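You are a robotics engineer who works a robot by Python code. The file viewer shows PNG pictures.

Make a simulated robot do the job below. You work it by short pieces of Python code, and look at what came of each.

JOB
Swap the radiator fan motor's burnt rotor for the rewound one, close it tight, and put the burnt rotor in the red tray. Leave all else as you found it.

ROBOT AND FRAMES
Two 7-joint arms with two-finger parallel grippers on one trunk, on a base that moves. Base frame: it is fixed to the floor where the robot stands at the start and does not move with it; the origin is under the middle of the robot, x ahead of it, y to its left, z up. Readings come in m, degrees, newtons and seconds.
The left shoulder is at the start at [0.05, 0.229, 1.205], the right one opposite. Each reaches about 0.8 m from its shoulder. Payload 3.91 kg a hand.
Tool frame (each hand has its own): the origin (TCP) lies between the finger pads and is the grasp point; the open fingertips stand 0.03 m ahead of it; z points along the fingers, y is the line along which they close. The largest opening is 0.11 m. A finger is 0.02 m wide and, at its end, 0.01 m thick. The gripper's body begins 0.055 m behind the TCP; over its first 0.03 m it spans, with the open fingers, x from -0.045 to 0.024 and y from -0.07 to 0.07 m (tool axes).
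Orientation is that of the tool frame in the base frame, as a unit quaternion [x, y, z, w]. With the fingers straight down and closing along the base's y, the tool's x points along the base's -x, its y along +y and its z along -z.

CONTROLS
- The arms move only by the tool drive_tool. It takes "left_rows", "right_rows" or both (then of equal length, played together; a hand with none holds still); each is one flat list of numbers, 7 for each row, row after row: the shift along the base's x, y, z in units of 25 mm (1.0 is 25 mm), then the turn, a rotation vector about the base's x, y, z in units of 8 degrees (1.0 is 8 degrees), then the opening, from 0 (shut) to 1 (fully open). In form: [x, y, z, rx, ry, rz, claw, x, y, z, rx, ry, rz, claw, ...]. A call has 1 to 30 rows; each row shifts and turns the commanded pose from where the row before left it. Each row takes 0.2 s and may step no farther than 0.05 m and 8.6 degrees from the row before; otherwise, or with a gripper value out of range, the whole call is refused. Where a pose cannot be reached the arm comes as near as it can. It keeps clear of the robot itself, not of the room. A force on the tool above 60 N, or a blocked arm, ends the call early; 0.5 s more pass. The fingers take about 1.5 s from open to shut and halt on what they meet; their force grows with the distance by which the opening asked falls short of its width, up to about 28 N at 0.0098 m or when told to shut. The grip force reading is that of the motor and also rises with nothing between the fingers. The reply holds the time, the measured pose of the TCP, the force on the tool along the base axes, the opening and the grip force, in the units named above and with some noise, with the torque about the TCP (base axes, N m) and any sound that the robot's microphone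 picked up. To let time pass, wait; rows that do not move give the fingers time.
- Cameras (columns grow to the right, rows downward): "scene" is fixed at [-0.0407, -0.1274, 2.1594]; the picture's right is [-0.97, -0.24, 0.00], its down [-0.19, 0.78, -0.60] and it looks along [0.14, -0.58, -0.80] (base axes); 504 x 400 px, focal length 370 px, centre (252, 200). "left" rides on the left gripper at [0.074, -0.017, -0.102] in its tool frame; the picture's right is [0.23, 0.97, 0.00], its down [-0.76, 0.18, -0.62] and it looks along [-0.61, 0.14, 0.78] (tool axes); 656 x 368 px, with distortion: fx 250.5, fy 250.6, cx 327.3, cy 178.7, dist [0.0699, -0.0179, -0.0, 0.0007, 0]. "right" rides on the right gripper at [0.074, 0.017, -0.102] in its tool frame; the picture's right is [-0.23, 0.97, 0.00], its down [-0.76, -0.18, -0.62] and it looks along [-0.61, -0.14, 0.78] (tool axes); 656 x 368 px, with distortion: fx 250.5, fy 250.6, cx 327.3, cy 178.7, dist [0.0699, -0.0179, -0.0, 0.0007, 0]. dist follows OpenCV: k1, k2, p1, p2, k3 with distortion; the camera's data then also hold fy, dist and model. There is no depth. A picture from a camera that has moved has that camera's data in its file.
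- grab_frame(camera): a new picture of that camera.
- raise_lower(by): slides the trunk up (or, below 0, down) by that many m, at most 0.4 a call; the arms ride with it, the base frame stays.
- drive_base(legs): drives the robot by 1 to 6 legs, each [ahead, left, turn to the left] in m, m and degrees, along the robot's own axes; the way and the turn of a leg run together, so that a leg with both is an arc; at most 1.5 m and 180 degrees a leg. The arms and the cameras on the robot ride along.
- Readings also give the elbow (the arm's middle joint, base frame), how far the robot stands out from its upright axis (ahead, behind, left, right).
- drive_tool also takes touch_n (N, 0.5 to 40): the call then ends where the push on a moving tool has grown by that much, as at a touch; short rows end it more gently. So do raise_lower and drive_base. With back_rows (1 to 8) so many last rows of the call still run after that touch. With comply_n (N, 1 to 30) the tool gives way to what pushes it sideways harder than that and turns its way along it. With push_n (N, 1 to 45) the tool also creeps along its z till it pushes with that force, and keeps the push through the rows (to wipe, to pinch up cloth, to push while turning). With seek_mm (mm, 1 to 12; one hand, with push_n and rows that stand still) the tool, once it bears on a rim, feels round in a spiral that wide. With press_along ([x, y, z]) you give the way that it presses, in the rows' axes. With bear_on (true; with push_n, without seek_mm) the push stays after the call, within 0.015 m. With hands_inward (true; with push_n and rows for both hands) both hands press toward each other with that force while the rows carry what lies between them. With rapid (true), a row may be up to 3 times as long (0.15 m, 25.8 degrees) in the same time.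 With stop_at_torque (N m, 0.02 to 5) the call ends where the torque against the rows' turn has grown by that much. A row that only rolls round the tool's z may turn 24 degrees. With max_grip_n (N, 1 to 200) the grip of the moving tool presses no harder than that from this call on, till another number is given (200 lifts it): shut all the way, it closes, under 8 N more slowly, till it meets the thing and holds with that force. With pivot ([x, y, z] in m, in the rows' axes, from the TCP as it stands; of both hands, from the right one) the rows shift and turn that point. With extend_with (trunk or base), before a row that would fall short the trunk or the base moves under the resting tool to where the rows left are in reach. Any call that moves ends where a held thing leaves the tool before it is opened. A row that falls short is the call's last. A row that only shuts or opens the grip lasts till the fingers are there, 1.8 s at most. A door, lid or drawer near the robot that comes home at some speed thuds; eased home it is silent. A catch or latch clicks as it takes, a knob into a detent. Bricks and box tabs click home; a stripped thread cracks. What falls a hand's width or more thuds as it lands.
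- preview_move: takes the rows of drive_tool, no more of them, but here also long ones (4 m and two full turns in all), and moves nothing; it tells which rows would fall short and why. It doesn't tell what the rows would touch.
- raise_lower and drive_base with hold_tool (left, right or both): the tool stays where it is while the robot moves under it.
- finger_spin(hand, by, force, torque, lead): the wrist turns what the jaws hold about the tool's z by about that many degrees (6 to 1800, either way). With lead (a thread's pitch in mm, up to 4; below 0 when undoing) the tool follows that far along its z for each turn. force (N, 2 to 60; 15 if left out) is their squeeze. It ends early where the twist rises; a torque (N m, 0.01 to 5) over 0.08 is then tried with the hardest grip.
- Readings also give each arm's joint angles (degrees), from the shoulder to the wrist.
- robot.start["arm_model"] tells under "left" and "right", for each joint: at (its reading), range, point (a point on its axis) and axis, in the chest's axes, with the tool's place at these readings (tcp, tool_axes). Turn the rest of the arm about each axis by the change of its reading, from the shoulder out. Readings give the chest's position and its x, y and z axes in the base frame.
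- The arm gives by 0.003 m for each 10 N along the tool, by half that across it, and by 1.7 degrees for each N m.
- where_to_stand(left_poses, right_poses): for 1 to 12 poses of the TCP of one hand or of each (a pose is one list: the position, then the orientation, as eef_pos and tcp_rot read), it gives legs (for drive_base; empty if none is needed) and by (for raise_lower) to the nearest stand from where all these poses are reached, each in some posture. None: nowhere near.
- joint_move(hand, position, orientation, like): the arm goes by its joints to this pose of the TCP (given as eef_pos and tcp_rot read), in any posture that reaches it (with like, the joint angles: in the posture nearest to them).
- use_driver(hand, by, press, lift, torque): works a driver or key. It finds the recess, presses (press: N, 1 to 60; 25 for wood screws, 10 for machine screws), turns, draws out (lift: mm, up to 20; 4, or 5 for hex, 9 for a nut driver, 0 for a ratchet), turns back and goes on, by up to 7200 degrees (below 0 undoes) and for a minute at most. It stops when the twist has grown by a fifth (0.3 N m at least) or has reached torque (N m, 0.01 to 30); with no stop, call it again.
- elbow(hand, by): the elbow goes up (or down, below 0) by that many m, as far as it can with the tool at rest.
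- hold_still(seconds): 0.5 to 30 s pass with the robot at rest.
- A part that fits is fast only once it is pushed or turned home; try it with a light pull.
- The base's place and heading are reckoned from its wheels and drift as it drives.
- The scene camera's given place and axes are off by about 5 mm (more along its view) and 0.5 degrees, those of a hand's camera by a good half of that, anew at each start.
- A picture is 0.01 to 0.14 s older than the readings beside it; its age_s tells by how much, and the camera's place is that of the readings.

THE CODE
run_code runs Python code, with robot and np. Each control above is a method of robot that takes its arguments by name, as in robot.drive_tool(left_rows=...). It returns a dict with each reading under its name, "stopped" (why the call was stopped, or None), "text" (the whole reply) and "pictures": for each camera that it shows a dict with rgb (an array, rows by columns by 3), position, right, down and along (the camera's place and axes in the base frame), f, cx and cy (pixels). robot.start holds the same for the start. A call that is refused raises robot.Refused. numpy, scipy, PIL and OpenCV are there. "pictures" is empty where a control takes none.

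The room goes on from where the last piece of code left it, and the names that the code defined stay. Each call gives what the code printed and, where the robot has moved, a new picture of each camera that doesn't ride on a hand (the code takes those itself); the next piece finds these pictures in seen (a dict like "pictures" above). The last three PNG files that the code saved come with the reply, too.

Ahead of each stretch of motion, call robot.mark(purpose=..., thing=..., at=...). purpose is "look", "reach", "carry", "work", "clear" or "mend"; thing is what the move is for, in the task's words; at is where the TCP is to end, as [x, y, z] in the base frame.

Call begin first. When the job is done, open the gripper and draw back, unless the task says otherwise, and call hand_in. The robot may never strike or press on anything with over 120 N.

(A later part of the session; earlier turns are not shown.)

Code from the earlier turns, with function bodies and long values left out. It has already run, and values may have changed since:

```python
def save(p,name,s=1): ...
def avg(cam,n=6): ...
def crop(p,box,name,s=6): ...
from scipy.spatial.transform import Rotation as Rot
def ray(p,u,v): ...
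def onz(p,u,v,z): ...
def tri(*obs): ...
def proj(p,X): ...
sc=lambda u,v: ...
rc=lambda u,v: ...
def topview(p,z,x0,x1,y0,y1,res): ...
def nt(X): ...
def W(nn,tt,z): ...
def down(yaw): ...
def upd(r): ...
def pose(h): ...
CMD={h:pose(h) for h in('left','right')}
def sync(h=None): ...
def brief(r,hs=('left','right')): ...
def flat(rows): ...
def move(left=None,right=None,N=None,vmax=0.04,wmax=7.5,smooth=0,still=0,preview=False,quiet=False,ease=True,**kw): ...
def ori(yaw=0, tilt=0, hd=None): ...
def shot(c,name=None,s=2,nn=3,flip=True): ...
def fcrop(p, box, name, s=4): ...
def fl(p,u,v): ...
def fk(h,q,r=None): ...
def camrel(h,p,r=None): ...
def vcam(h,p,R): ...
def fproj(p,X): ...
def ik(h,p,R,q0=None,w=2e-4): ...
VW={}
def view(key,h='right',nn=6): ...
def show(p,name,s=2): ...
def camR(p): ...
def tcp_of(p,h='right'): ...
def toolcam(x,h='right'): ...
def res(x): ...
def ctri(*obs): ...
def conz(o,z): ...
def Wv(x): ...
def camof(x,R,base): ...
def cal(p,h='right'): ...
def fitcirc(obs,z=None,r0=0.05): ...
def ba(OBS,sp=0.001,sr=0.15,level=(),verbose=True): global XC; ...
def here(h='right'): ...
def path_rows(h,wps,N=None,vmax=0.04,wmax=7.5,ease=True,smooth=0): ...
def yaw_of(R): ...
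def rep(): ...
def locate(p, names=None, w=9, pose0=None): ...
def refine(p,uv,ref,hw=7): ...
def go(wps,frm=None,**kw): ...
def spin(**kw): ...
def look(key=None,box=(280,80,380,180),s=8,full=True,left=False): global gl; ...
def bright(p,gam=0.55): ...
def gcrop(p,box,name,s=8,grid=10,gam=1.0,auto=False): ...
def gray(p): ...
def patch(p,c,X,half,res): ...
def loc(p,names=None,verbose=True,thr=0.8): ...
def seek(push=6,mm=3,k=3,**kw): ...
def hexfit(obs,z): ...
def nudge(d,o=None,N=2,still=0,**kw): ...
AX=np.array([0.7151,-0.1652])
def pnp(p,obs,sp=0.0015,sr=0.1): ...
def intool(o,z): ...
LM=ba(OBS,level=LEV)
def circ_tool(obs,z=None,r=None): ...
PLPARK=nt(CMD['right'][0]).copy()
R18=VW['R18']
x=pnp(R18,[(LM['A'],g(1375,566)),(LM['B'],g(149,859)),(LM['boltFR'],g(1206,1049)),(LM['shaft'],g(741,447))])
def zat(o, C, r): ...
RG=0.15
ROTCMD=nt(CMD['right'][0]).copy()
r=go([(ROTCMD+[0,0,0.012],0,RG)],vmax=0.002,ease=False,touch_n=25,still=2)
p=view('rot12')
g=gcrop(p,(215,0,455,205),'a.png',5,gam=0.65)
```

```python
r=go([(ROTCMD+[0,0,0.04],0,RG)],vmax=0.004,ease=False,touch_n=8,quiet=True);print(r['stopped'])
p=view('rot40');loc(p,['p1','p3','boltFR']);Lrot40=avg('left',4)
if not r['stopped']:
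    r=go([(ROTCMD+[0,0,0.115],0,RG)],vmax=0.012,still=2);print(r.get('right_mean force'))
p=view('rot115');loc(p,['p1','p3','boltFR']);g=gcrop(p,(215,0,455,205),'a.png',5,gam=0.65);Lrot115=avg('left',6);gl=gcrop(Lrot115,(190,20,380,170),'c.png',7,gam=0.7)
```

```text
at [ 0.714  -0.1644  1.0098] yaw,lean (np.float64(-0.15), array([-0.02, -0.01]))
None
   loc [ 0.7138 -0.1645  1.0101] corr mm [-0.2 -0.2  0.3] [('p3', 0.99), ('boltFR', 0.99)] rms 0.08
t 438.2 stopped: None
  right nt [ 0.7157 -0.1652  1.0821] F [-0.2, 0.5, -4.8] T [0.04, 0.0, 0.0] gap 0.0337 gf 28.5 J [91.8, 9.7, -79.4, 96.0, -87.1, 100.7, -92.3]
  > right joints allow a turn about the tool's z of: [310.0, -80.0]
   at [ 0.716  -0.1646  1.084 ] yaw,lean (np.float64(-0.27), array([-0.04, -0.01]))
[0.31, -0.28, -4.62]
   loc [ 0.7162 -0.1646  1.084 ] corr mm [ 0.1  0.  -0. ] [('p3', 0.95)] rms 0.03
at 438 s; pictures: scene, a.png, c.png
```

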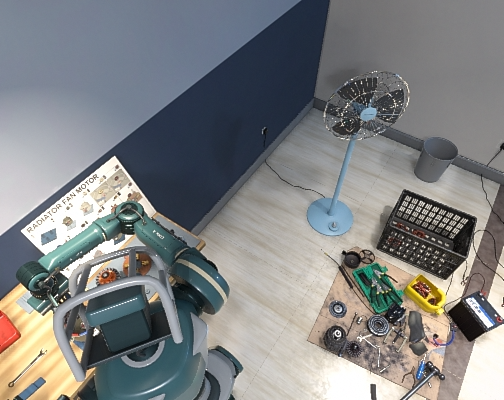

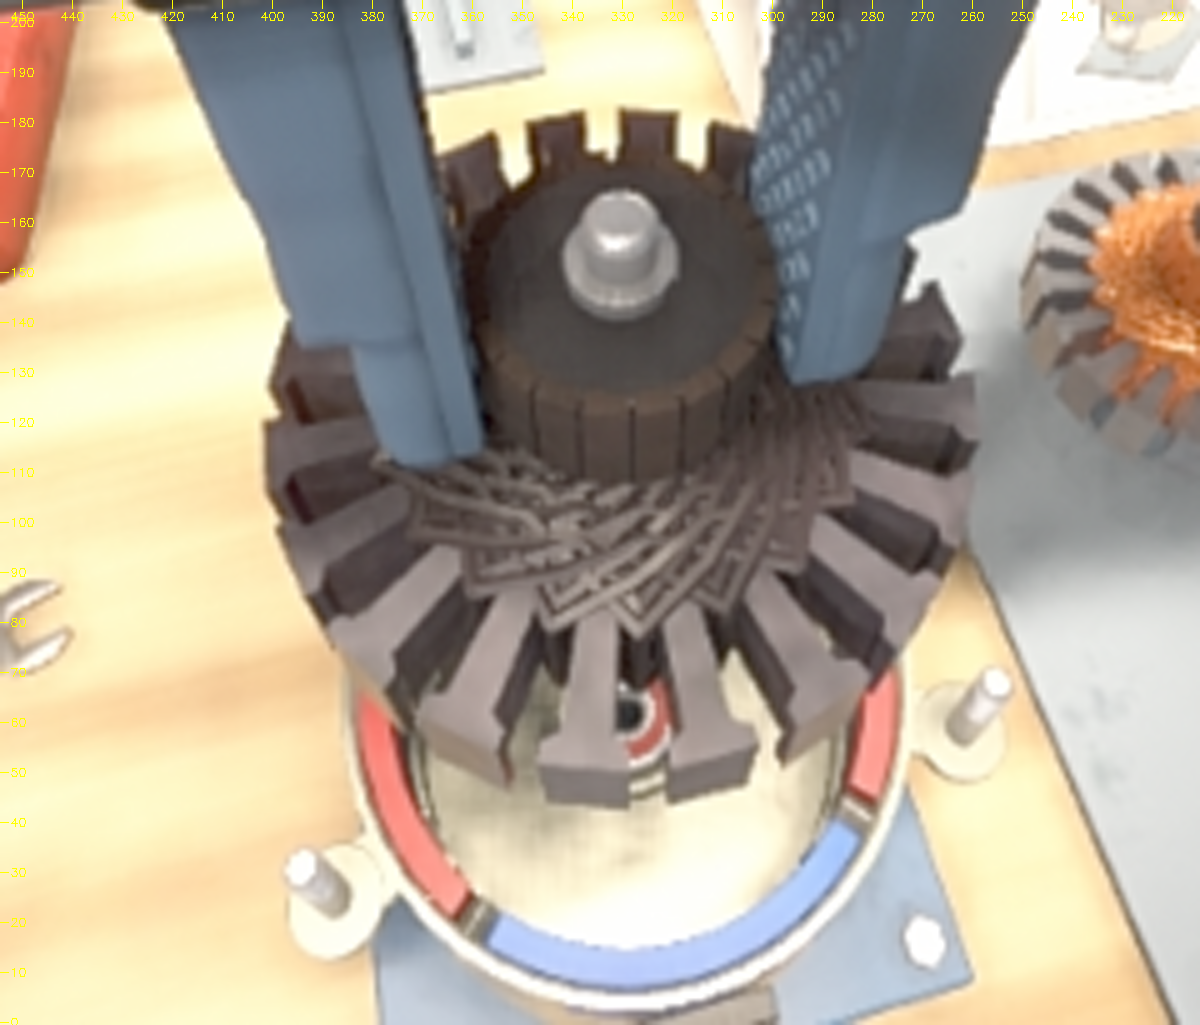

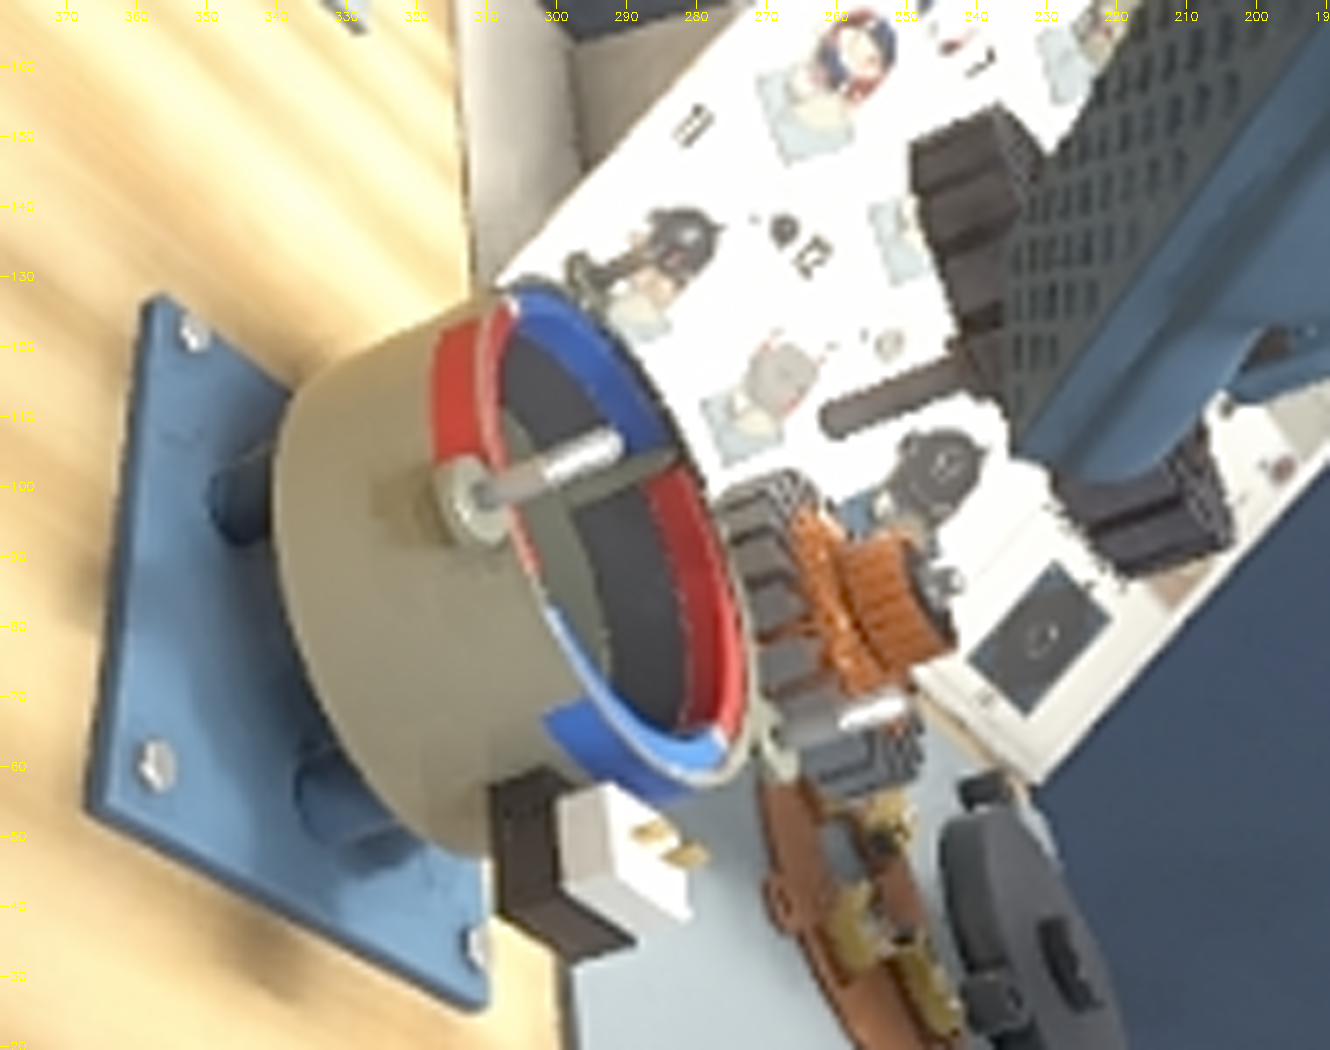

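```python
def closest_z(o,C):
    oo,d=ray(o[0],*o[1:]);oo=nt(oo);d=nt(d);s=(C-oo[:2])@d[:2]/(d[:2]@d[:2]);X=oo+s*d;return X
for nme,uv,C in [('B',(620,437),LM['B'][:2]),('A',(905,707),LM['A'][:2]),('rot',(958,578),LM['rot'][:2]),('tip',(826,422),np.array([0.716,-0.1646])),('boltFR',(478,943),LM['boltFR'][:2])]:
    X=closest_z(gl(*uv),C);print(nme,X,(X[:2]-C))
print(LM['stand'],LM['rot'],LM['A'],LM['B'],LM['boltFR'])
```

```text
B [ 0.6893 -0.1096  0.9653] [0.0005 0.0004]
A [ 0.6869 -0.222   0.9638] [-0.0029 -0.0015]
rot [ 0.7678 -0.3255  0.9505] [-0.0014 -0.0008]
tip [ 0.7156 -0.1649  0.9828] [-0.0004 -0.0003]
boltFR [ 0.6658 -0.2192  0.857 ] [-0.0005 -0.0002]
[ 0.6796 -0.6173  0.8881] [ 0.7692 -0.3247  0.9533] [ 0.6898 -0.2205  0.9667] [ 0.6888 -0.11    0.9668] [ 0.6662 -0.219   0.8616]
at 438 s; pictures: none, as the robot has not moved
```

```python
SD=LM['stand'][:2].copy()
robot.mark(purpose='carry',thing='burnt rotor',at=list(W(*SD,0.959)))
r=go([((0.69,-0.50,1.085),0,RG),((*SD,1.06),0,RG),((*SD,1.008),0,RG)],smooth=0.8,vmax=0.035,quiet=True)
r=go([((*SD,0.994),0,RG)],vmax=0.003,ease=False,touch_n=4,still=1)
p=view('rotst');show(p,'b.png');g=gcrop(p,(215,0,455,205),'a.png',5,gam=0.65)
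```

```text
at [ 0.6786 -0.6174  1.0063] yaw,lean (np.float64(-0.25), array([-0.07, -0.01]))
t 443.7 stopped: None
  right nt [ 0.6785 -0.6183  0.9928] F [-1.2, -0.6, -5.1] T [0.06, -0.01, -0.04] gap 0.0337 gf 27.9 J [77.3, 88.7, -80.9, 115.5, -91.8, 86.9, -152.2]
  > right joints allow a turn about the tool's z of: [320.0, -20.0]
   at [ 0.6787 -0.6176  0.9932] yaw,lean (np.float64(-0.23), array([0.01, 0.03]))
at 444 s; pictures: scene, b.png, a.png
```

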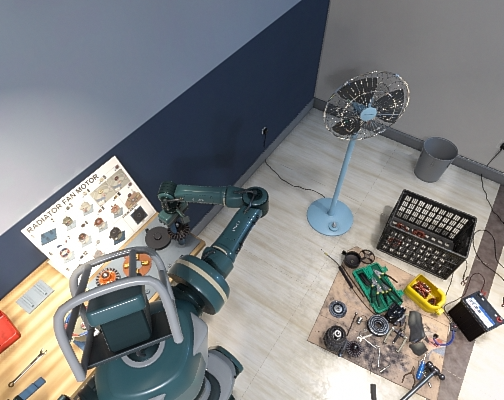

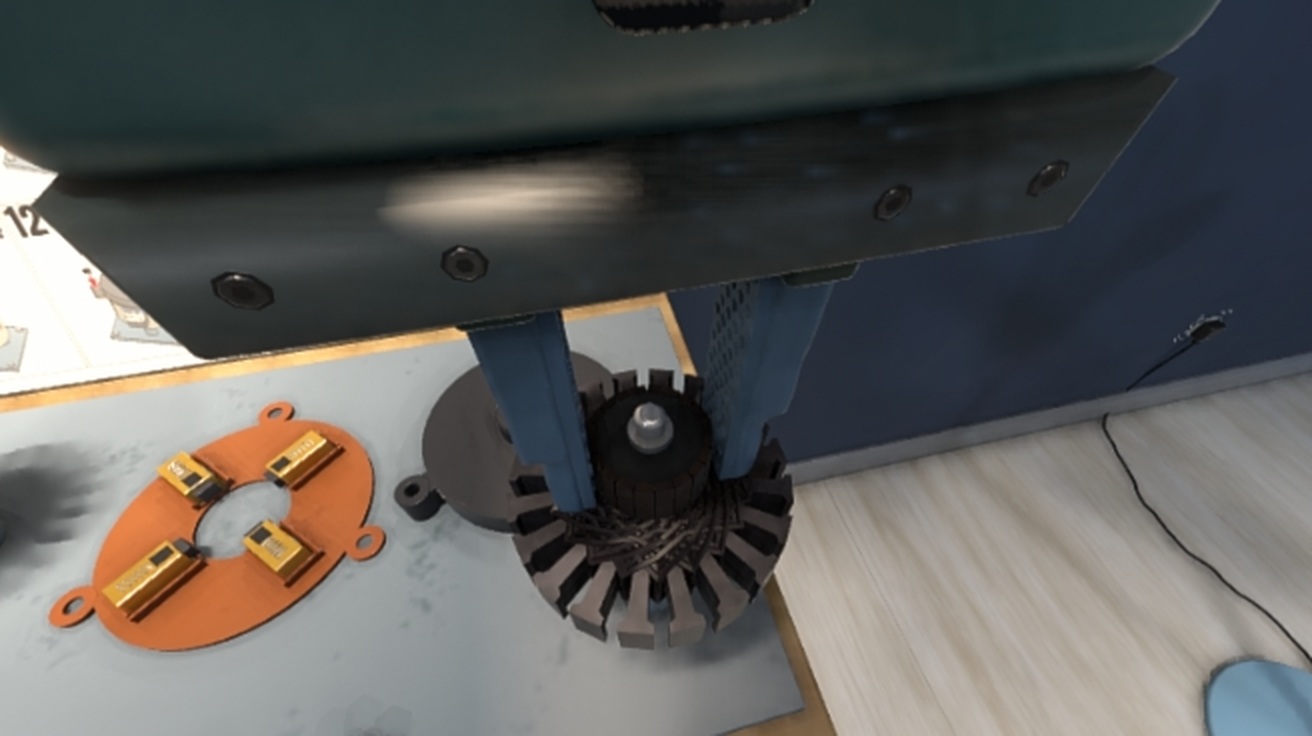

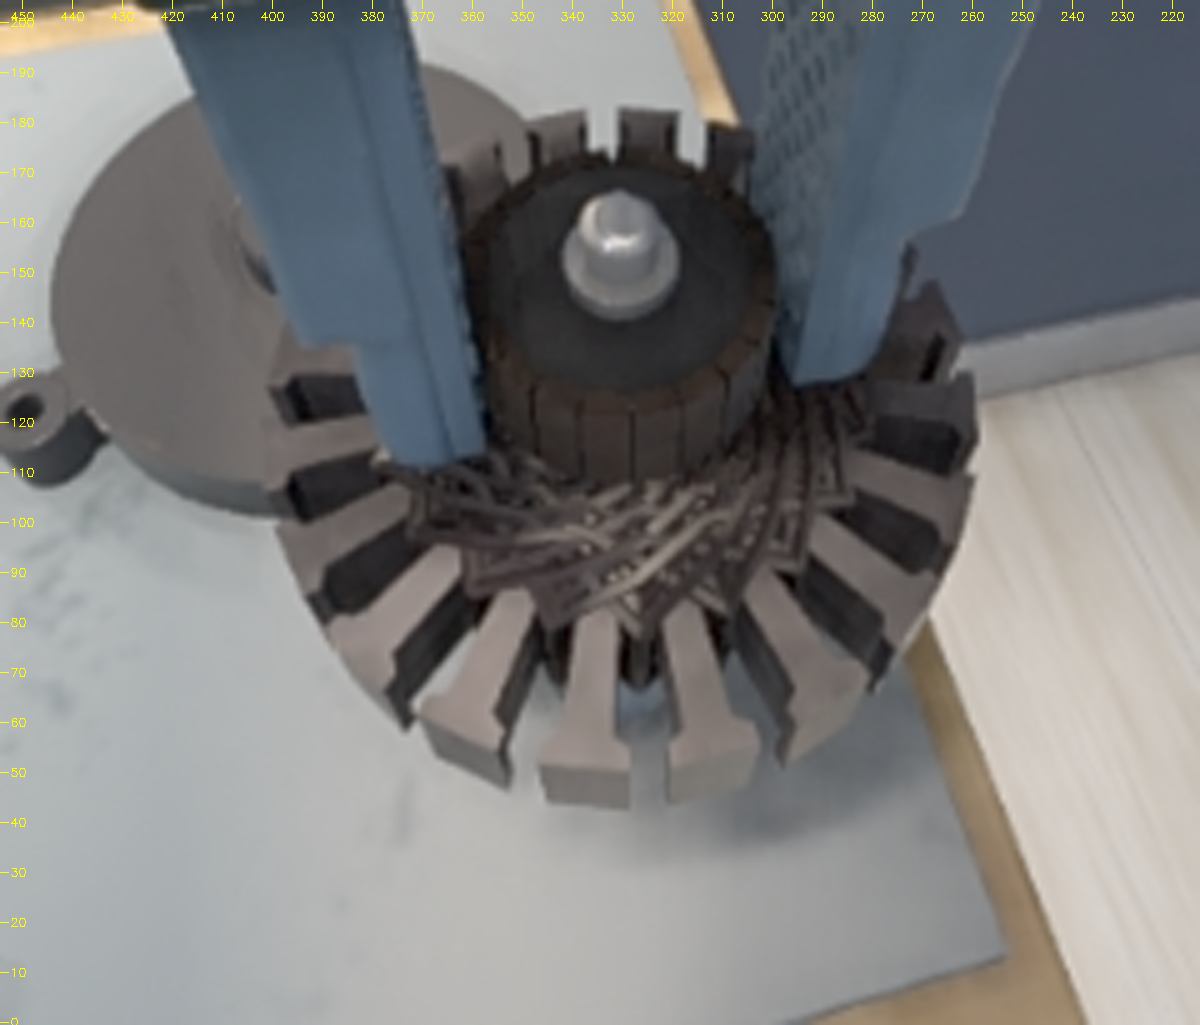

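```python
r=go([((SD[0]+0.0002,SD[1],0.955),0,RG)],vmax=0.002,ease=False,touch_n=7)
p=view('last');g=gcrop(p,(215,0,455,205),'a.png',5,gam=0.65)
```

```text
t 448.2 stopped: stopped in row 20 (right hand): the force on the tool changed by as much as was asked; the commanded pose now lies on the row's line, as far along as the tool got
  right nt [ 0.6769 -0.6181  0.9602] F [0.6, 2.6, -1.7] T [0.18, -0.06, 0.02] gap 0.0337 gf 28.3 J [73.3, 88.2, -83.2, 114.6, -94.1, 80.9, -152.5]
  > right joints allow a turn about the tool's z of: [320.0, -20.0]
  > stopped in row 20 (right hand): the force on the tool changed by as much as was asked; the commanded pose now lies on the row's line, as far along as the tool got
   at [ 0.6787 -0.6169  0.9593] yaw,lean (np.float64(-0.12), array([0.05, 0.64]))
at 448 s; pictures: scene, a.png
```

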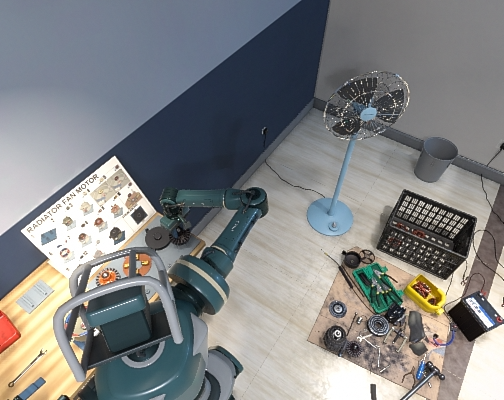

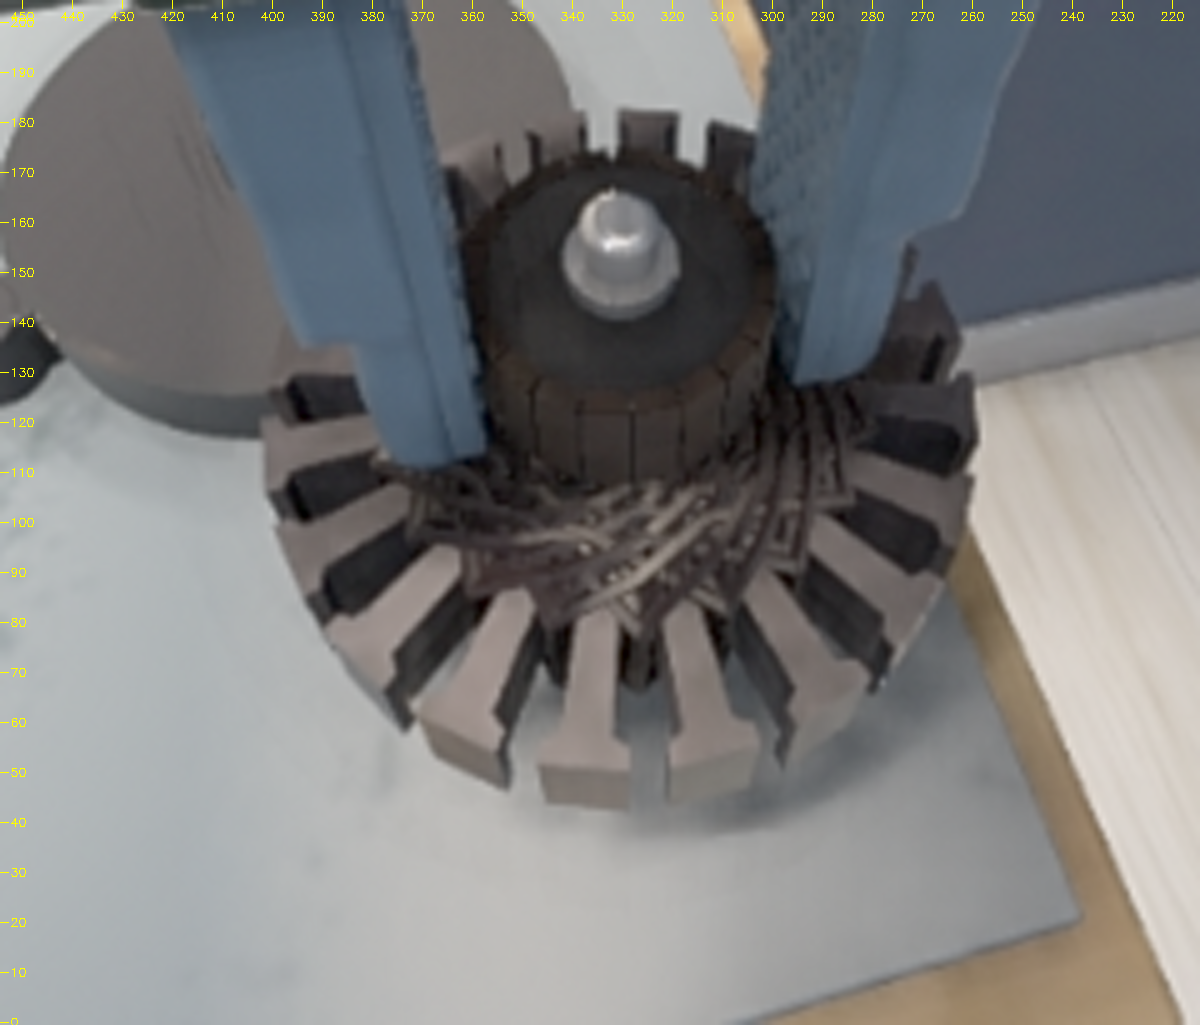

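```python
BURNT=nt(CMD['right'][0]).copy();x=BURNT
robot.mark(purpose='clear',thing='burnt rotor',at=list(W(x[0],x[1],1.0)))
r=go([(None,None,0.42)],N=1,quiet=True)
NR=LM['rot'][:2].copy()
robot.mark(purpose='reach',thing='rewound rotor',at=list(W(*NR,0.959)))
r=go([((x[0],x[1],1.0),0,0.42),((0.70,-0.55,1.015),0,0.42),((*NR,1.012),0,0.42),((*NR,0.992),0,0.42)],smooth=0.6,still=1)
p=view('R19');show(p,'b.png');g=gcrop(p,(215,0,455,205),'a.png',6,gam=0.8)
```

```text
at [ 0.6803 -0.6204  0.9596] yaw,lean (np.float64(-0.09), array([-0.05, -0.05]))
t 451.6 stopped: None
  right nt [ 0.768  -0.325   0.9922] F [0.0, 0.8, -0.2] T [0.02, -0.03, -0.01] gap 0.0463 gf 0.0 J [80.2, 35.6, -81.3, 102.9, -97.2, 95.4, -112.7]
  > right joints allow a turn about the tool's z of: [290.0, -60.0]
   at [ 0.7701 -0.3245  0.9916] yaw,lean (np.float64(-0.13), array([-0.18, -0.8 ]))
at 452 s; pictures: scene, b.png, a.png
```

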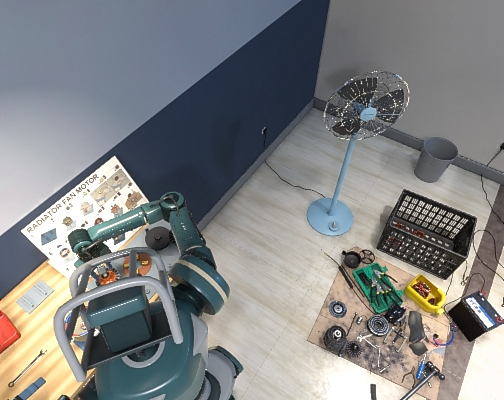

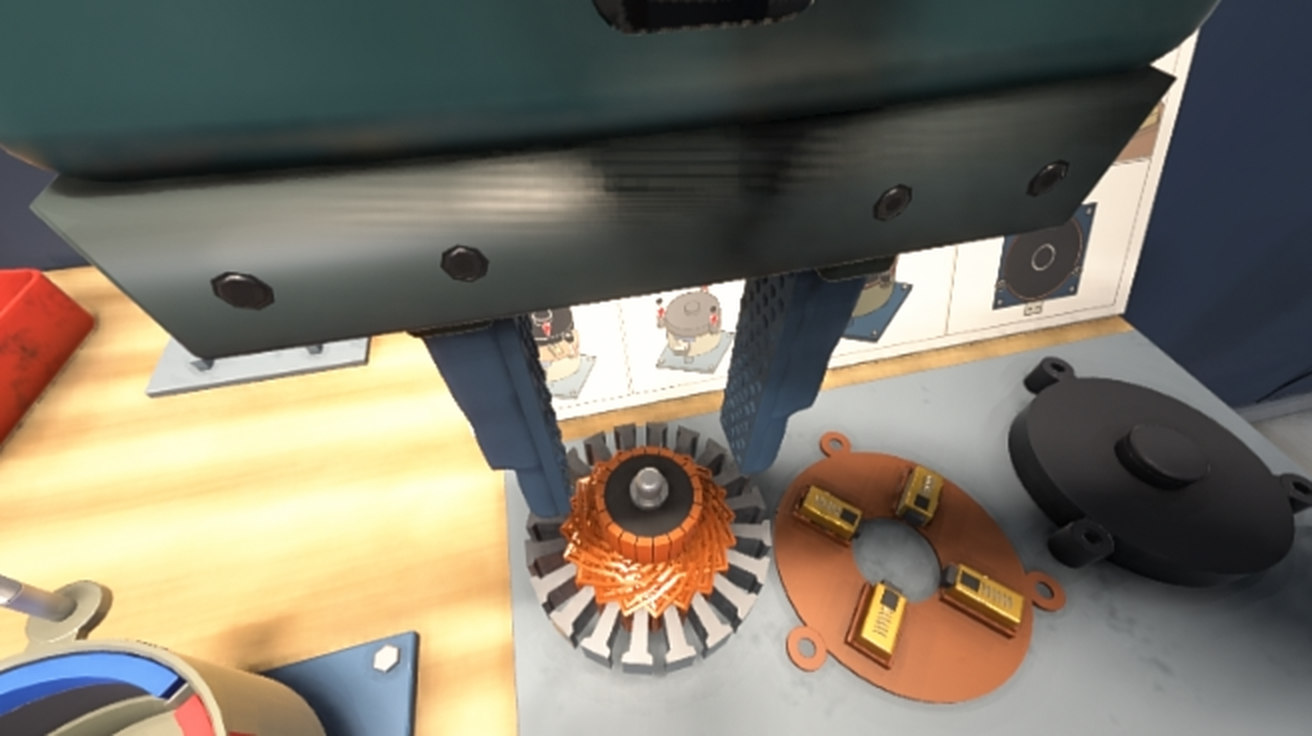

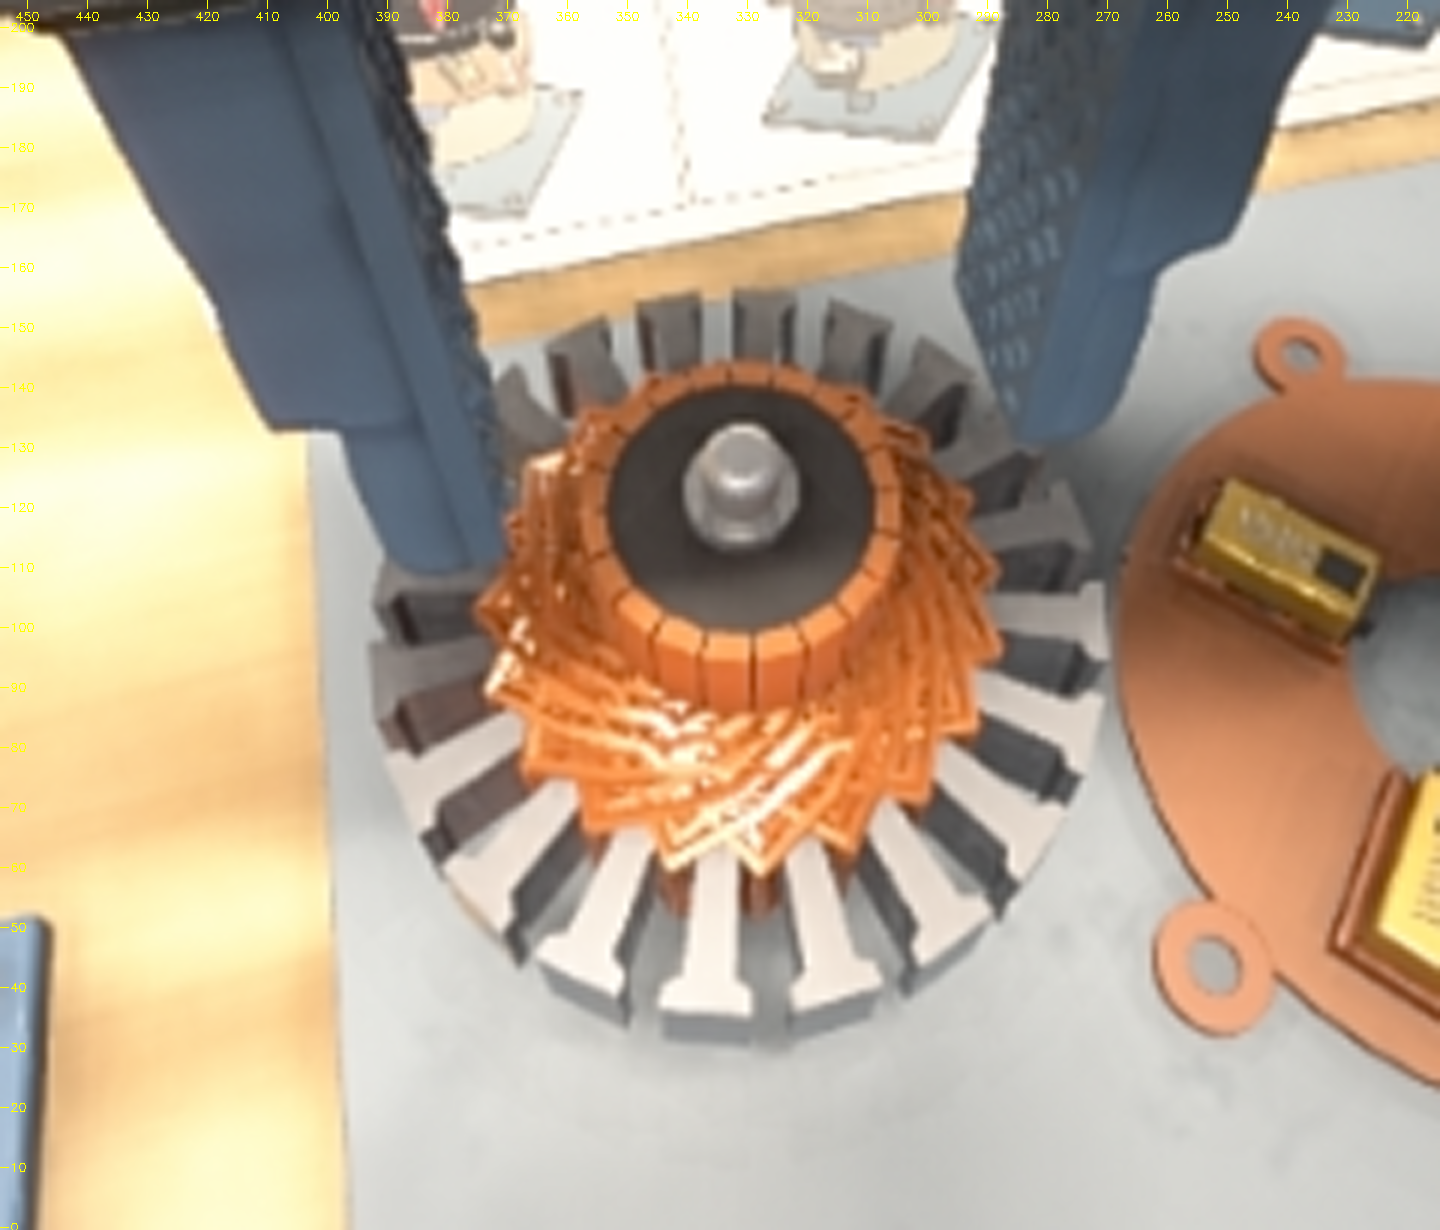

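```python
def go(wps,frm=None,**kw):
    if frm is not None: CMD['right']=frm
    w=[(None if p is None else W(*p),(R if (R is None or isinstance(R,Rot)) else ori(R)),o) for p,R,o in wps]
    p0,R0=CMD['right'];pts=[p0]+[q[0] for q in w if q[0] is not None];Rend=([R0]+[q[1] for q in w if q[1] is not None])[-1]
    r=move(right=w,**kw)
    if not kw.get('preview'):
        x,R=rep()
        if r['stopped']:
            if "on the row's line" in r['stopped'] and len(pts)>1:
                a,b=pts[-2],pts[-1];f=np.clip((x-a)@(b-a)/max((b-a)@(b-a),1e-12),0,1);CMD['right']=(a+f*(b-a),Rend)
            else: CMD['right']=(x,R)
    return r
print(intool(g(741,447),0.9916-0.9533),conz(g(741,447),0.9533))
x,R=here()
r=go([((0.7697,-0.3243,0.9590),0,0.41)],frm=(W(0.7697,-0.3246,0.9919),R),vmax=0.008,touch_n=4,still=1)
p=view('nrot0');g=gcrop(p,(215,0,455,205),'a.png',6,gam=0.8)
```

```text
[-0.0004  0.0006  0.0383] [ 0.7703 -0.3244  0.9533]
t 453.6 stopped: None
  right nt [ 0.7682 -0.3251  0.9594] F [0.3, 0.4, -0.2] T [0.04, 0.03, -0.01] gap 0.0445 gf 0.1 J [77.0, 36.0, -83.0, 102.3, -100.4, 91.6, -113.9]
  > right joints allow a turn about the tool's z of: [290.0, -60.0]
   at [ 0.7707 -0.3257  0.9591] yaw,lean (np.float64(0.17), array([-0.16, -0.05]))
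at 454 s; pictures: scene, a.png
```

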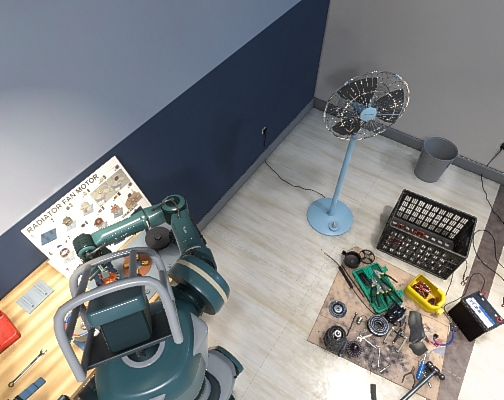

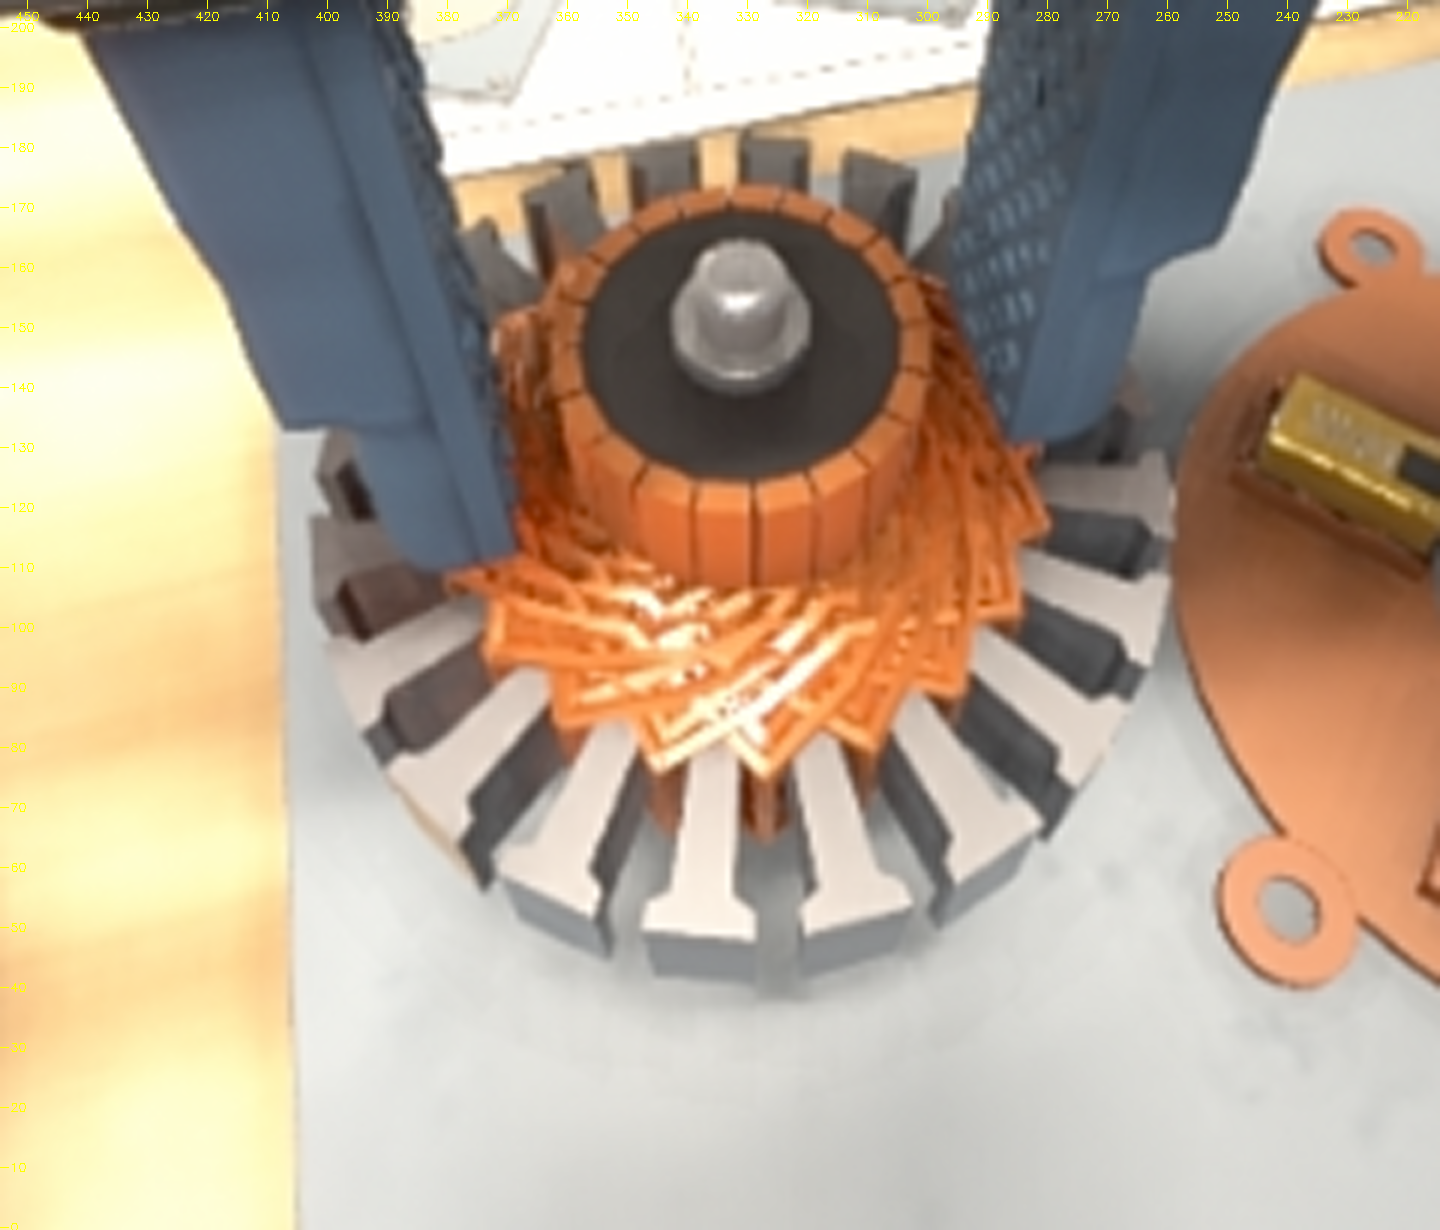

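```python
robot.mark(purpose='carry',thing='rewound rotor',at=list(W(*AX,0.969)))
r=go([(None,None,RG)],N=1,still=2);print(r.get('right_mean force'));c=nt(CMD['right'][0]).copy()
r=go([(c+[0,0,0.036],0,RG)],vmax=0.006,ease=False,touch_n=15,quiet=True);print(r['stopped'])
if not r['stopped']:
    IN=np.array([0.7153,-0.1653])
    r=go([((c[0],c[1],1.06),0,RG),((0.755,-0.28,1.092),0,RG),((*IN,1.092),0,RG),((*IN,1.03),0,RG)],smooth=0.6,vmax=0.03,quiet=True)
    r=go([((*IN,1.010),0,RG)],vmax=0.004,ease=False,touch_n=4,still=2);print(r.get('right_mean force'))
    p=view('nrot40');loc(p,['p1','p3','boltFR']);g=gcrop(p,(215,0,455,205),'a.png',6,gam=0.8);g0=gcrop(VW['rot40'],(215,0,455,205),'b.png',6,gam=0.7)
```

```text
t 454.8 stopped: None
  right nt [ 0.7683 -0.325   0.9594] F [0.1, 0.3, 0.8] T [0.05, 0.0, -0.02] gap 0.0335 gf 28.4 J [77.0, 35.9, -83.0, 102.4, -100.4, 91.6, -113.8]
  > right joints allow a turn about the tool's z of: [290.0, -60.0]
   at [ 0.7708 -0.3255  0.9591] yaw,lean (np.float64(0.18), array([-0.14, -0.04]))
[0.33, 0.42, 0.07]
   at [ 0.7687 -0.3267  0.994 ] yaw,lean (np.float64(0.14), array([-0.13, -0.06]))
None
   at [ 0.7154 -0.1667  1.0314] yaw,lean (np.float64(0.16), array([-0.11, -0.  ]))
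t 461.5 stopped: None
  right nt [ 0.7145 -0.1684  1.011 ] F [0.1, 1.1, -4.5] T [0.04, 0.01, 0.02] gap 0.0335 gf 28.2 J [86.0, 11.0, -86.4, 97.7, -93.4, 93.4, -93.0]
  > right joints allow a turn about the tool's z of: [270.0, -80.0]
   at [ 0.7157 -0.1673  1.0113] yaw,lean (np.float64(0.16), array([-0.14, -0.03]))
[0.13, -0.12, -4.58]
   loc [ 0.7157 -0.1676  1.0115] corr mm [ 0.  -0.3  0.1] [('p3', 0.98), ('boltFR', 0.99)] rms 0.11
at 462 s; pictures: scene, a.png, b.png
```

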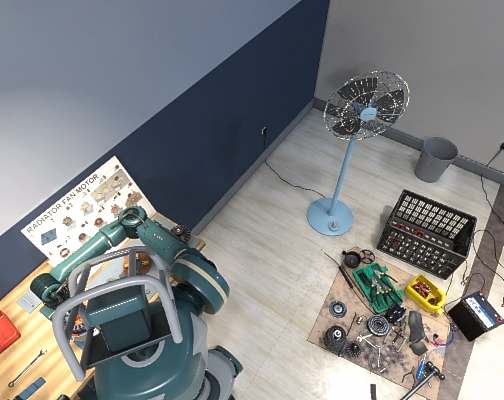

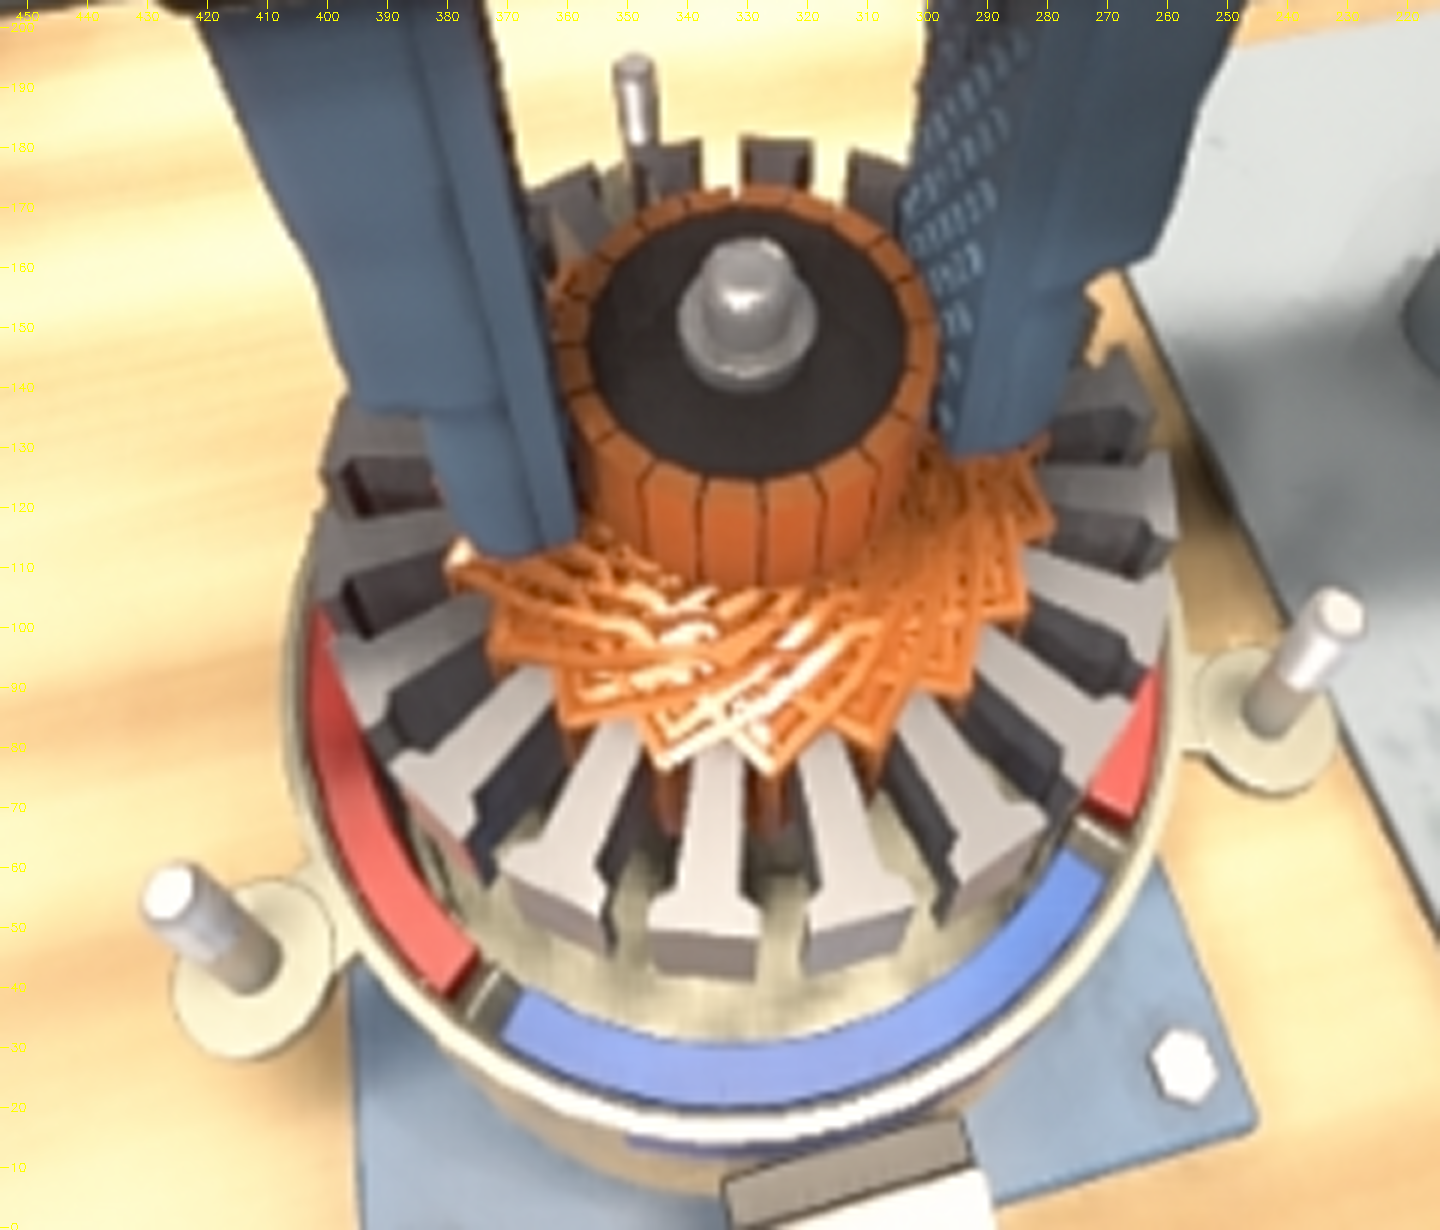

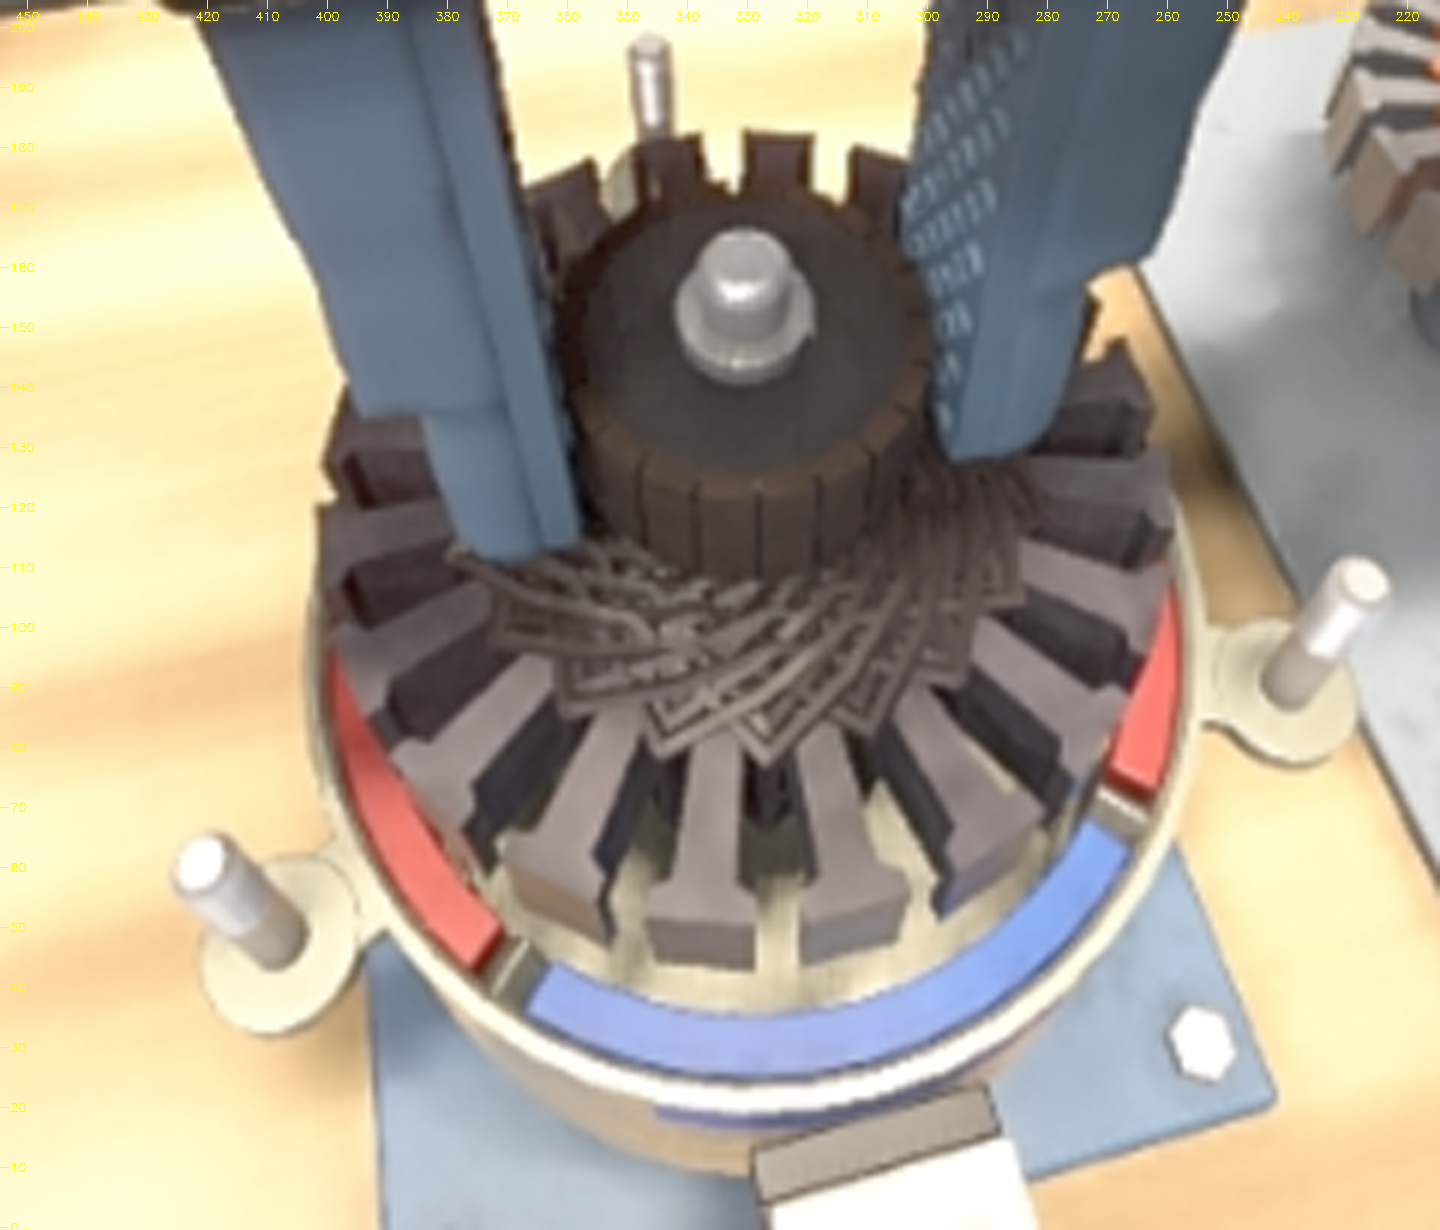

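```python
c=nt(CMD['right'][0])
r=go([((c[0]-0.0003,c[1]+0.0019,1.000),0,RG)],vmax=0.002,ease=False,touch_n=4,still=1)
p=view('last');loc(p,['p1','p3','boltFR']);g=gcrop(p,(215,0,455,205),'a.png',6,gam=0.8)
```

```text
t 463.3 stopped: None
  right nt [ 0.7154 -0.1644  0.9999] F [0.0, 1.1, -4.9] T [-0.01, 0.02, 0.01] gap 0.0335 gf 27.6 J [85.0, 10.7, -87.4, 97.2, -94.5, 92.4, -93.1]
  > right joints allow a turn about the tool's z of: [270.0, -70.0]
   at [ 0.7166 -0.1663  0.9998] yaw,lean (np.float64(0.25), array([-0.11, -0.13]))
   loc [ 0.7159 -0.1653  0.9998] corr mm [-0.8  1.   0. ] [('p3', 0.98), ('boltFR', 0.98)] rms 0.23
at 463 s; pictures: scene, a.png
```

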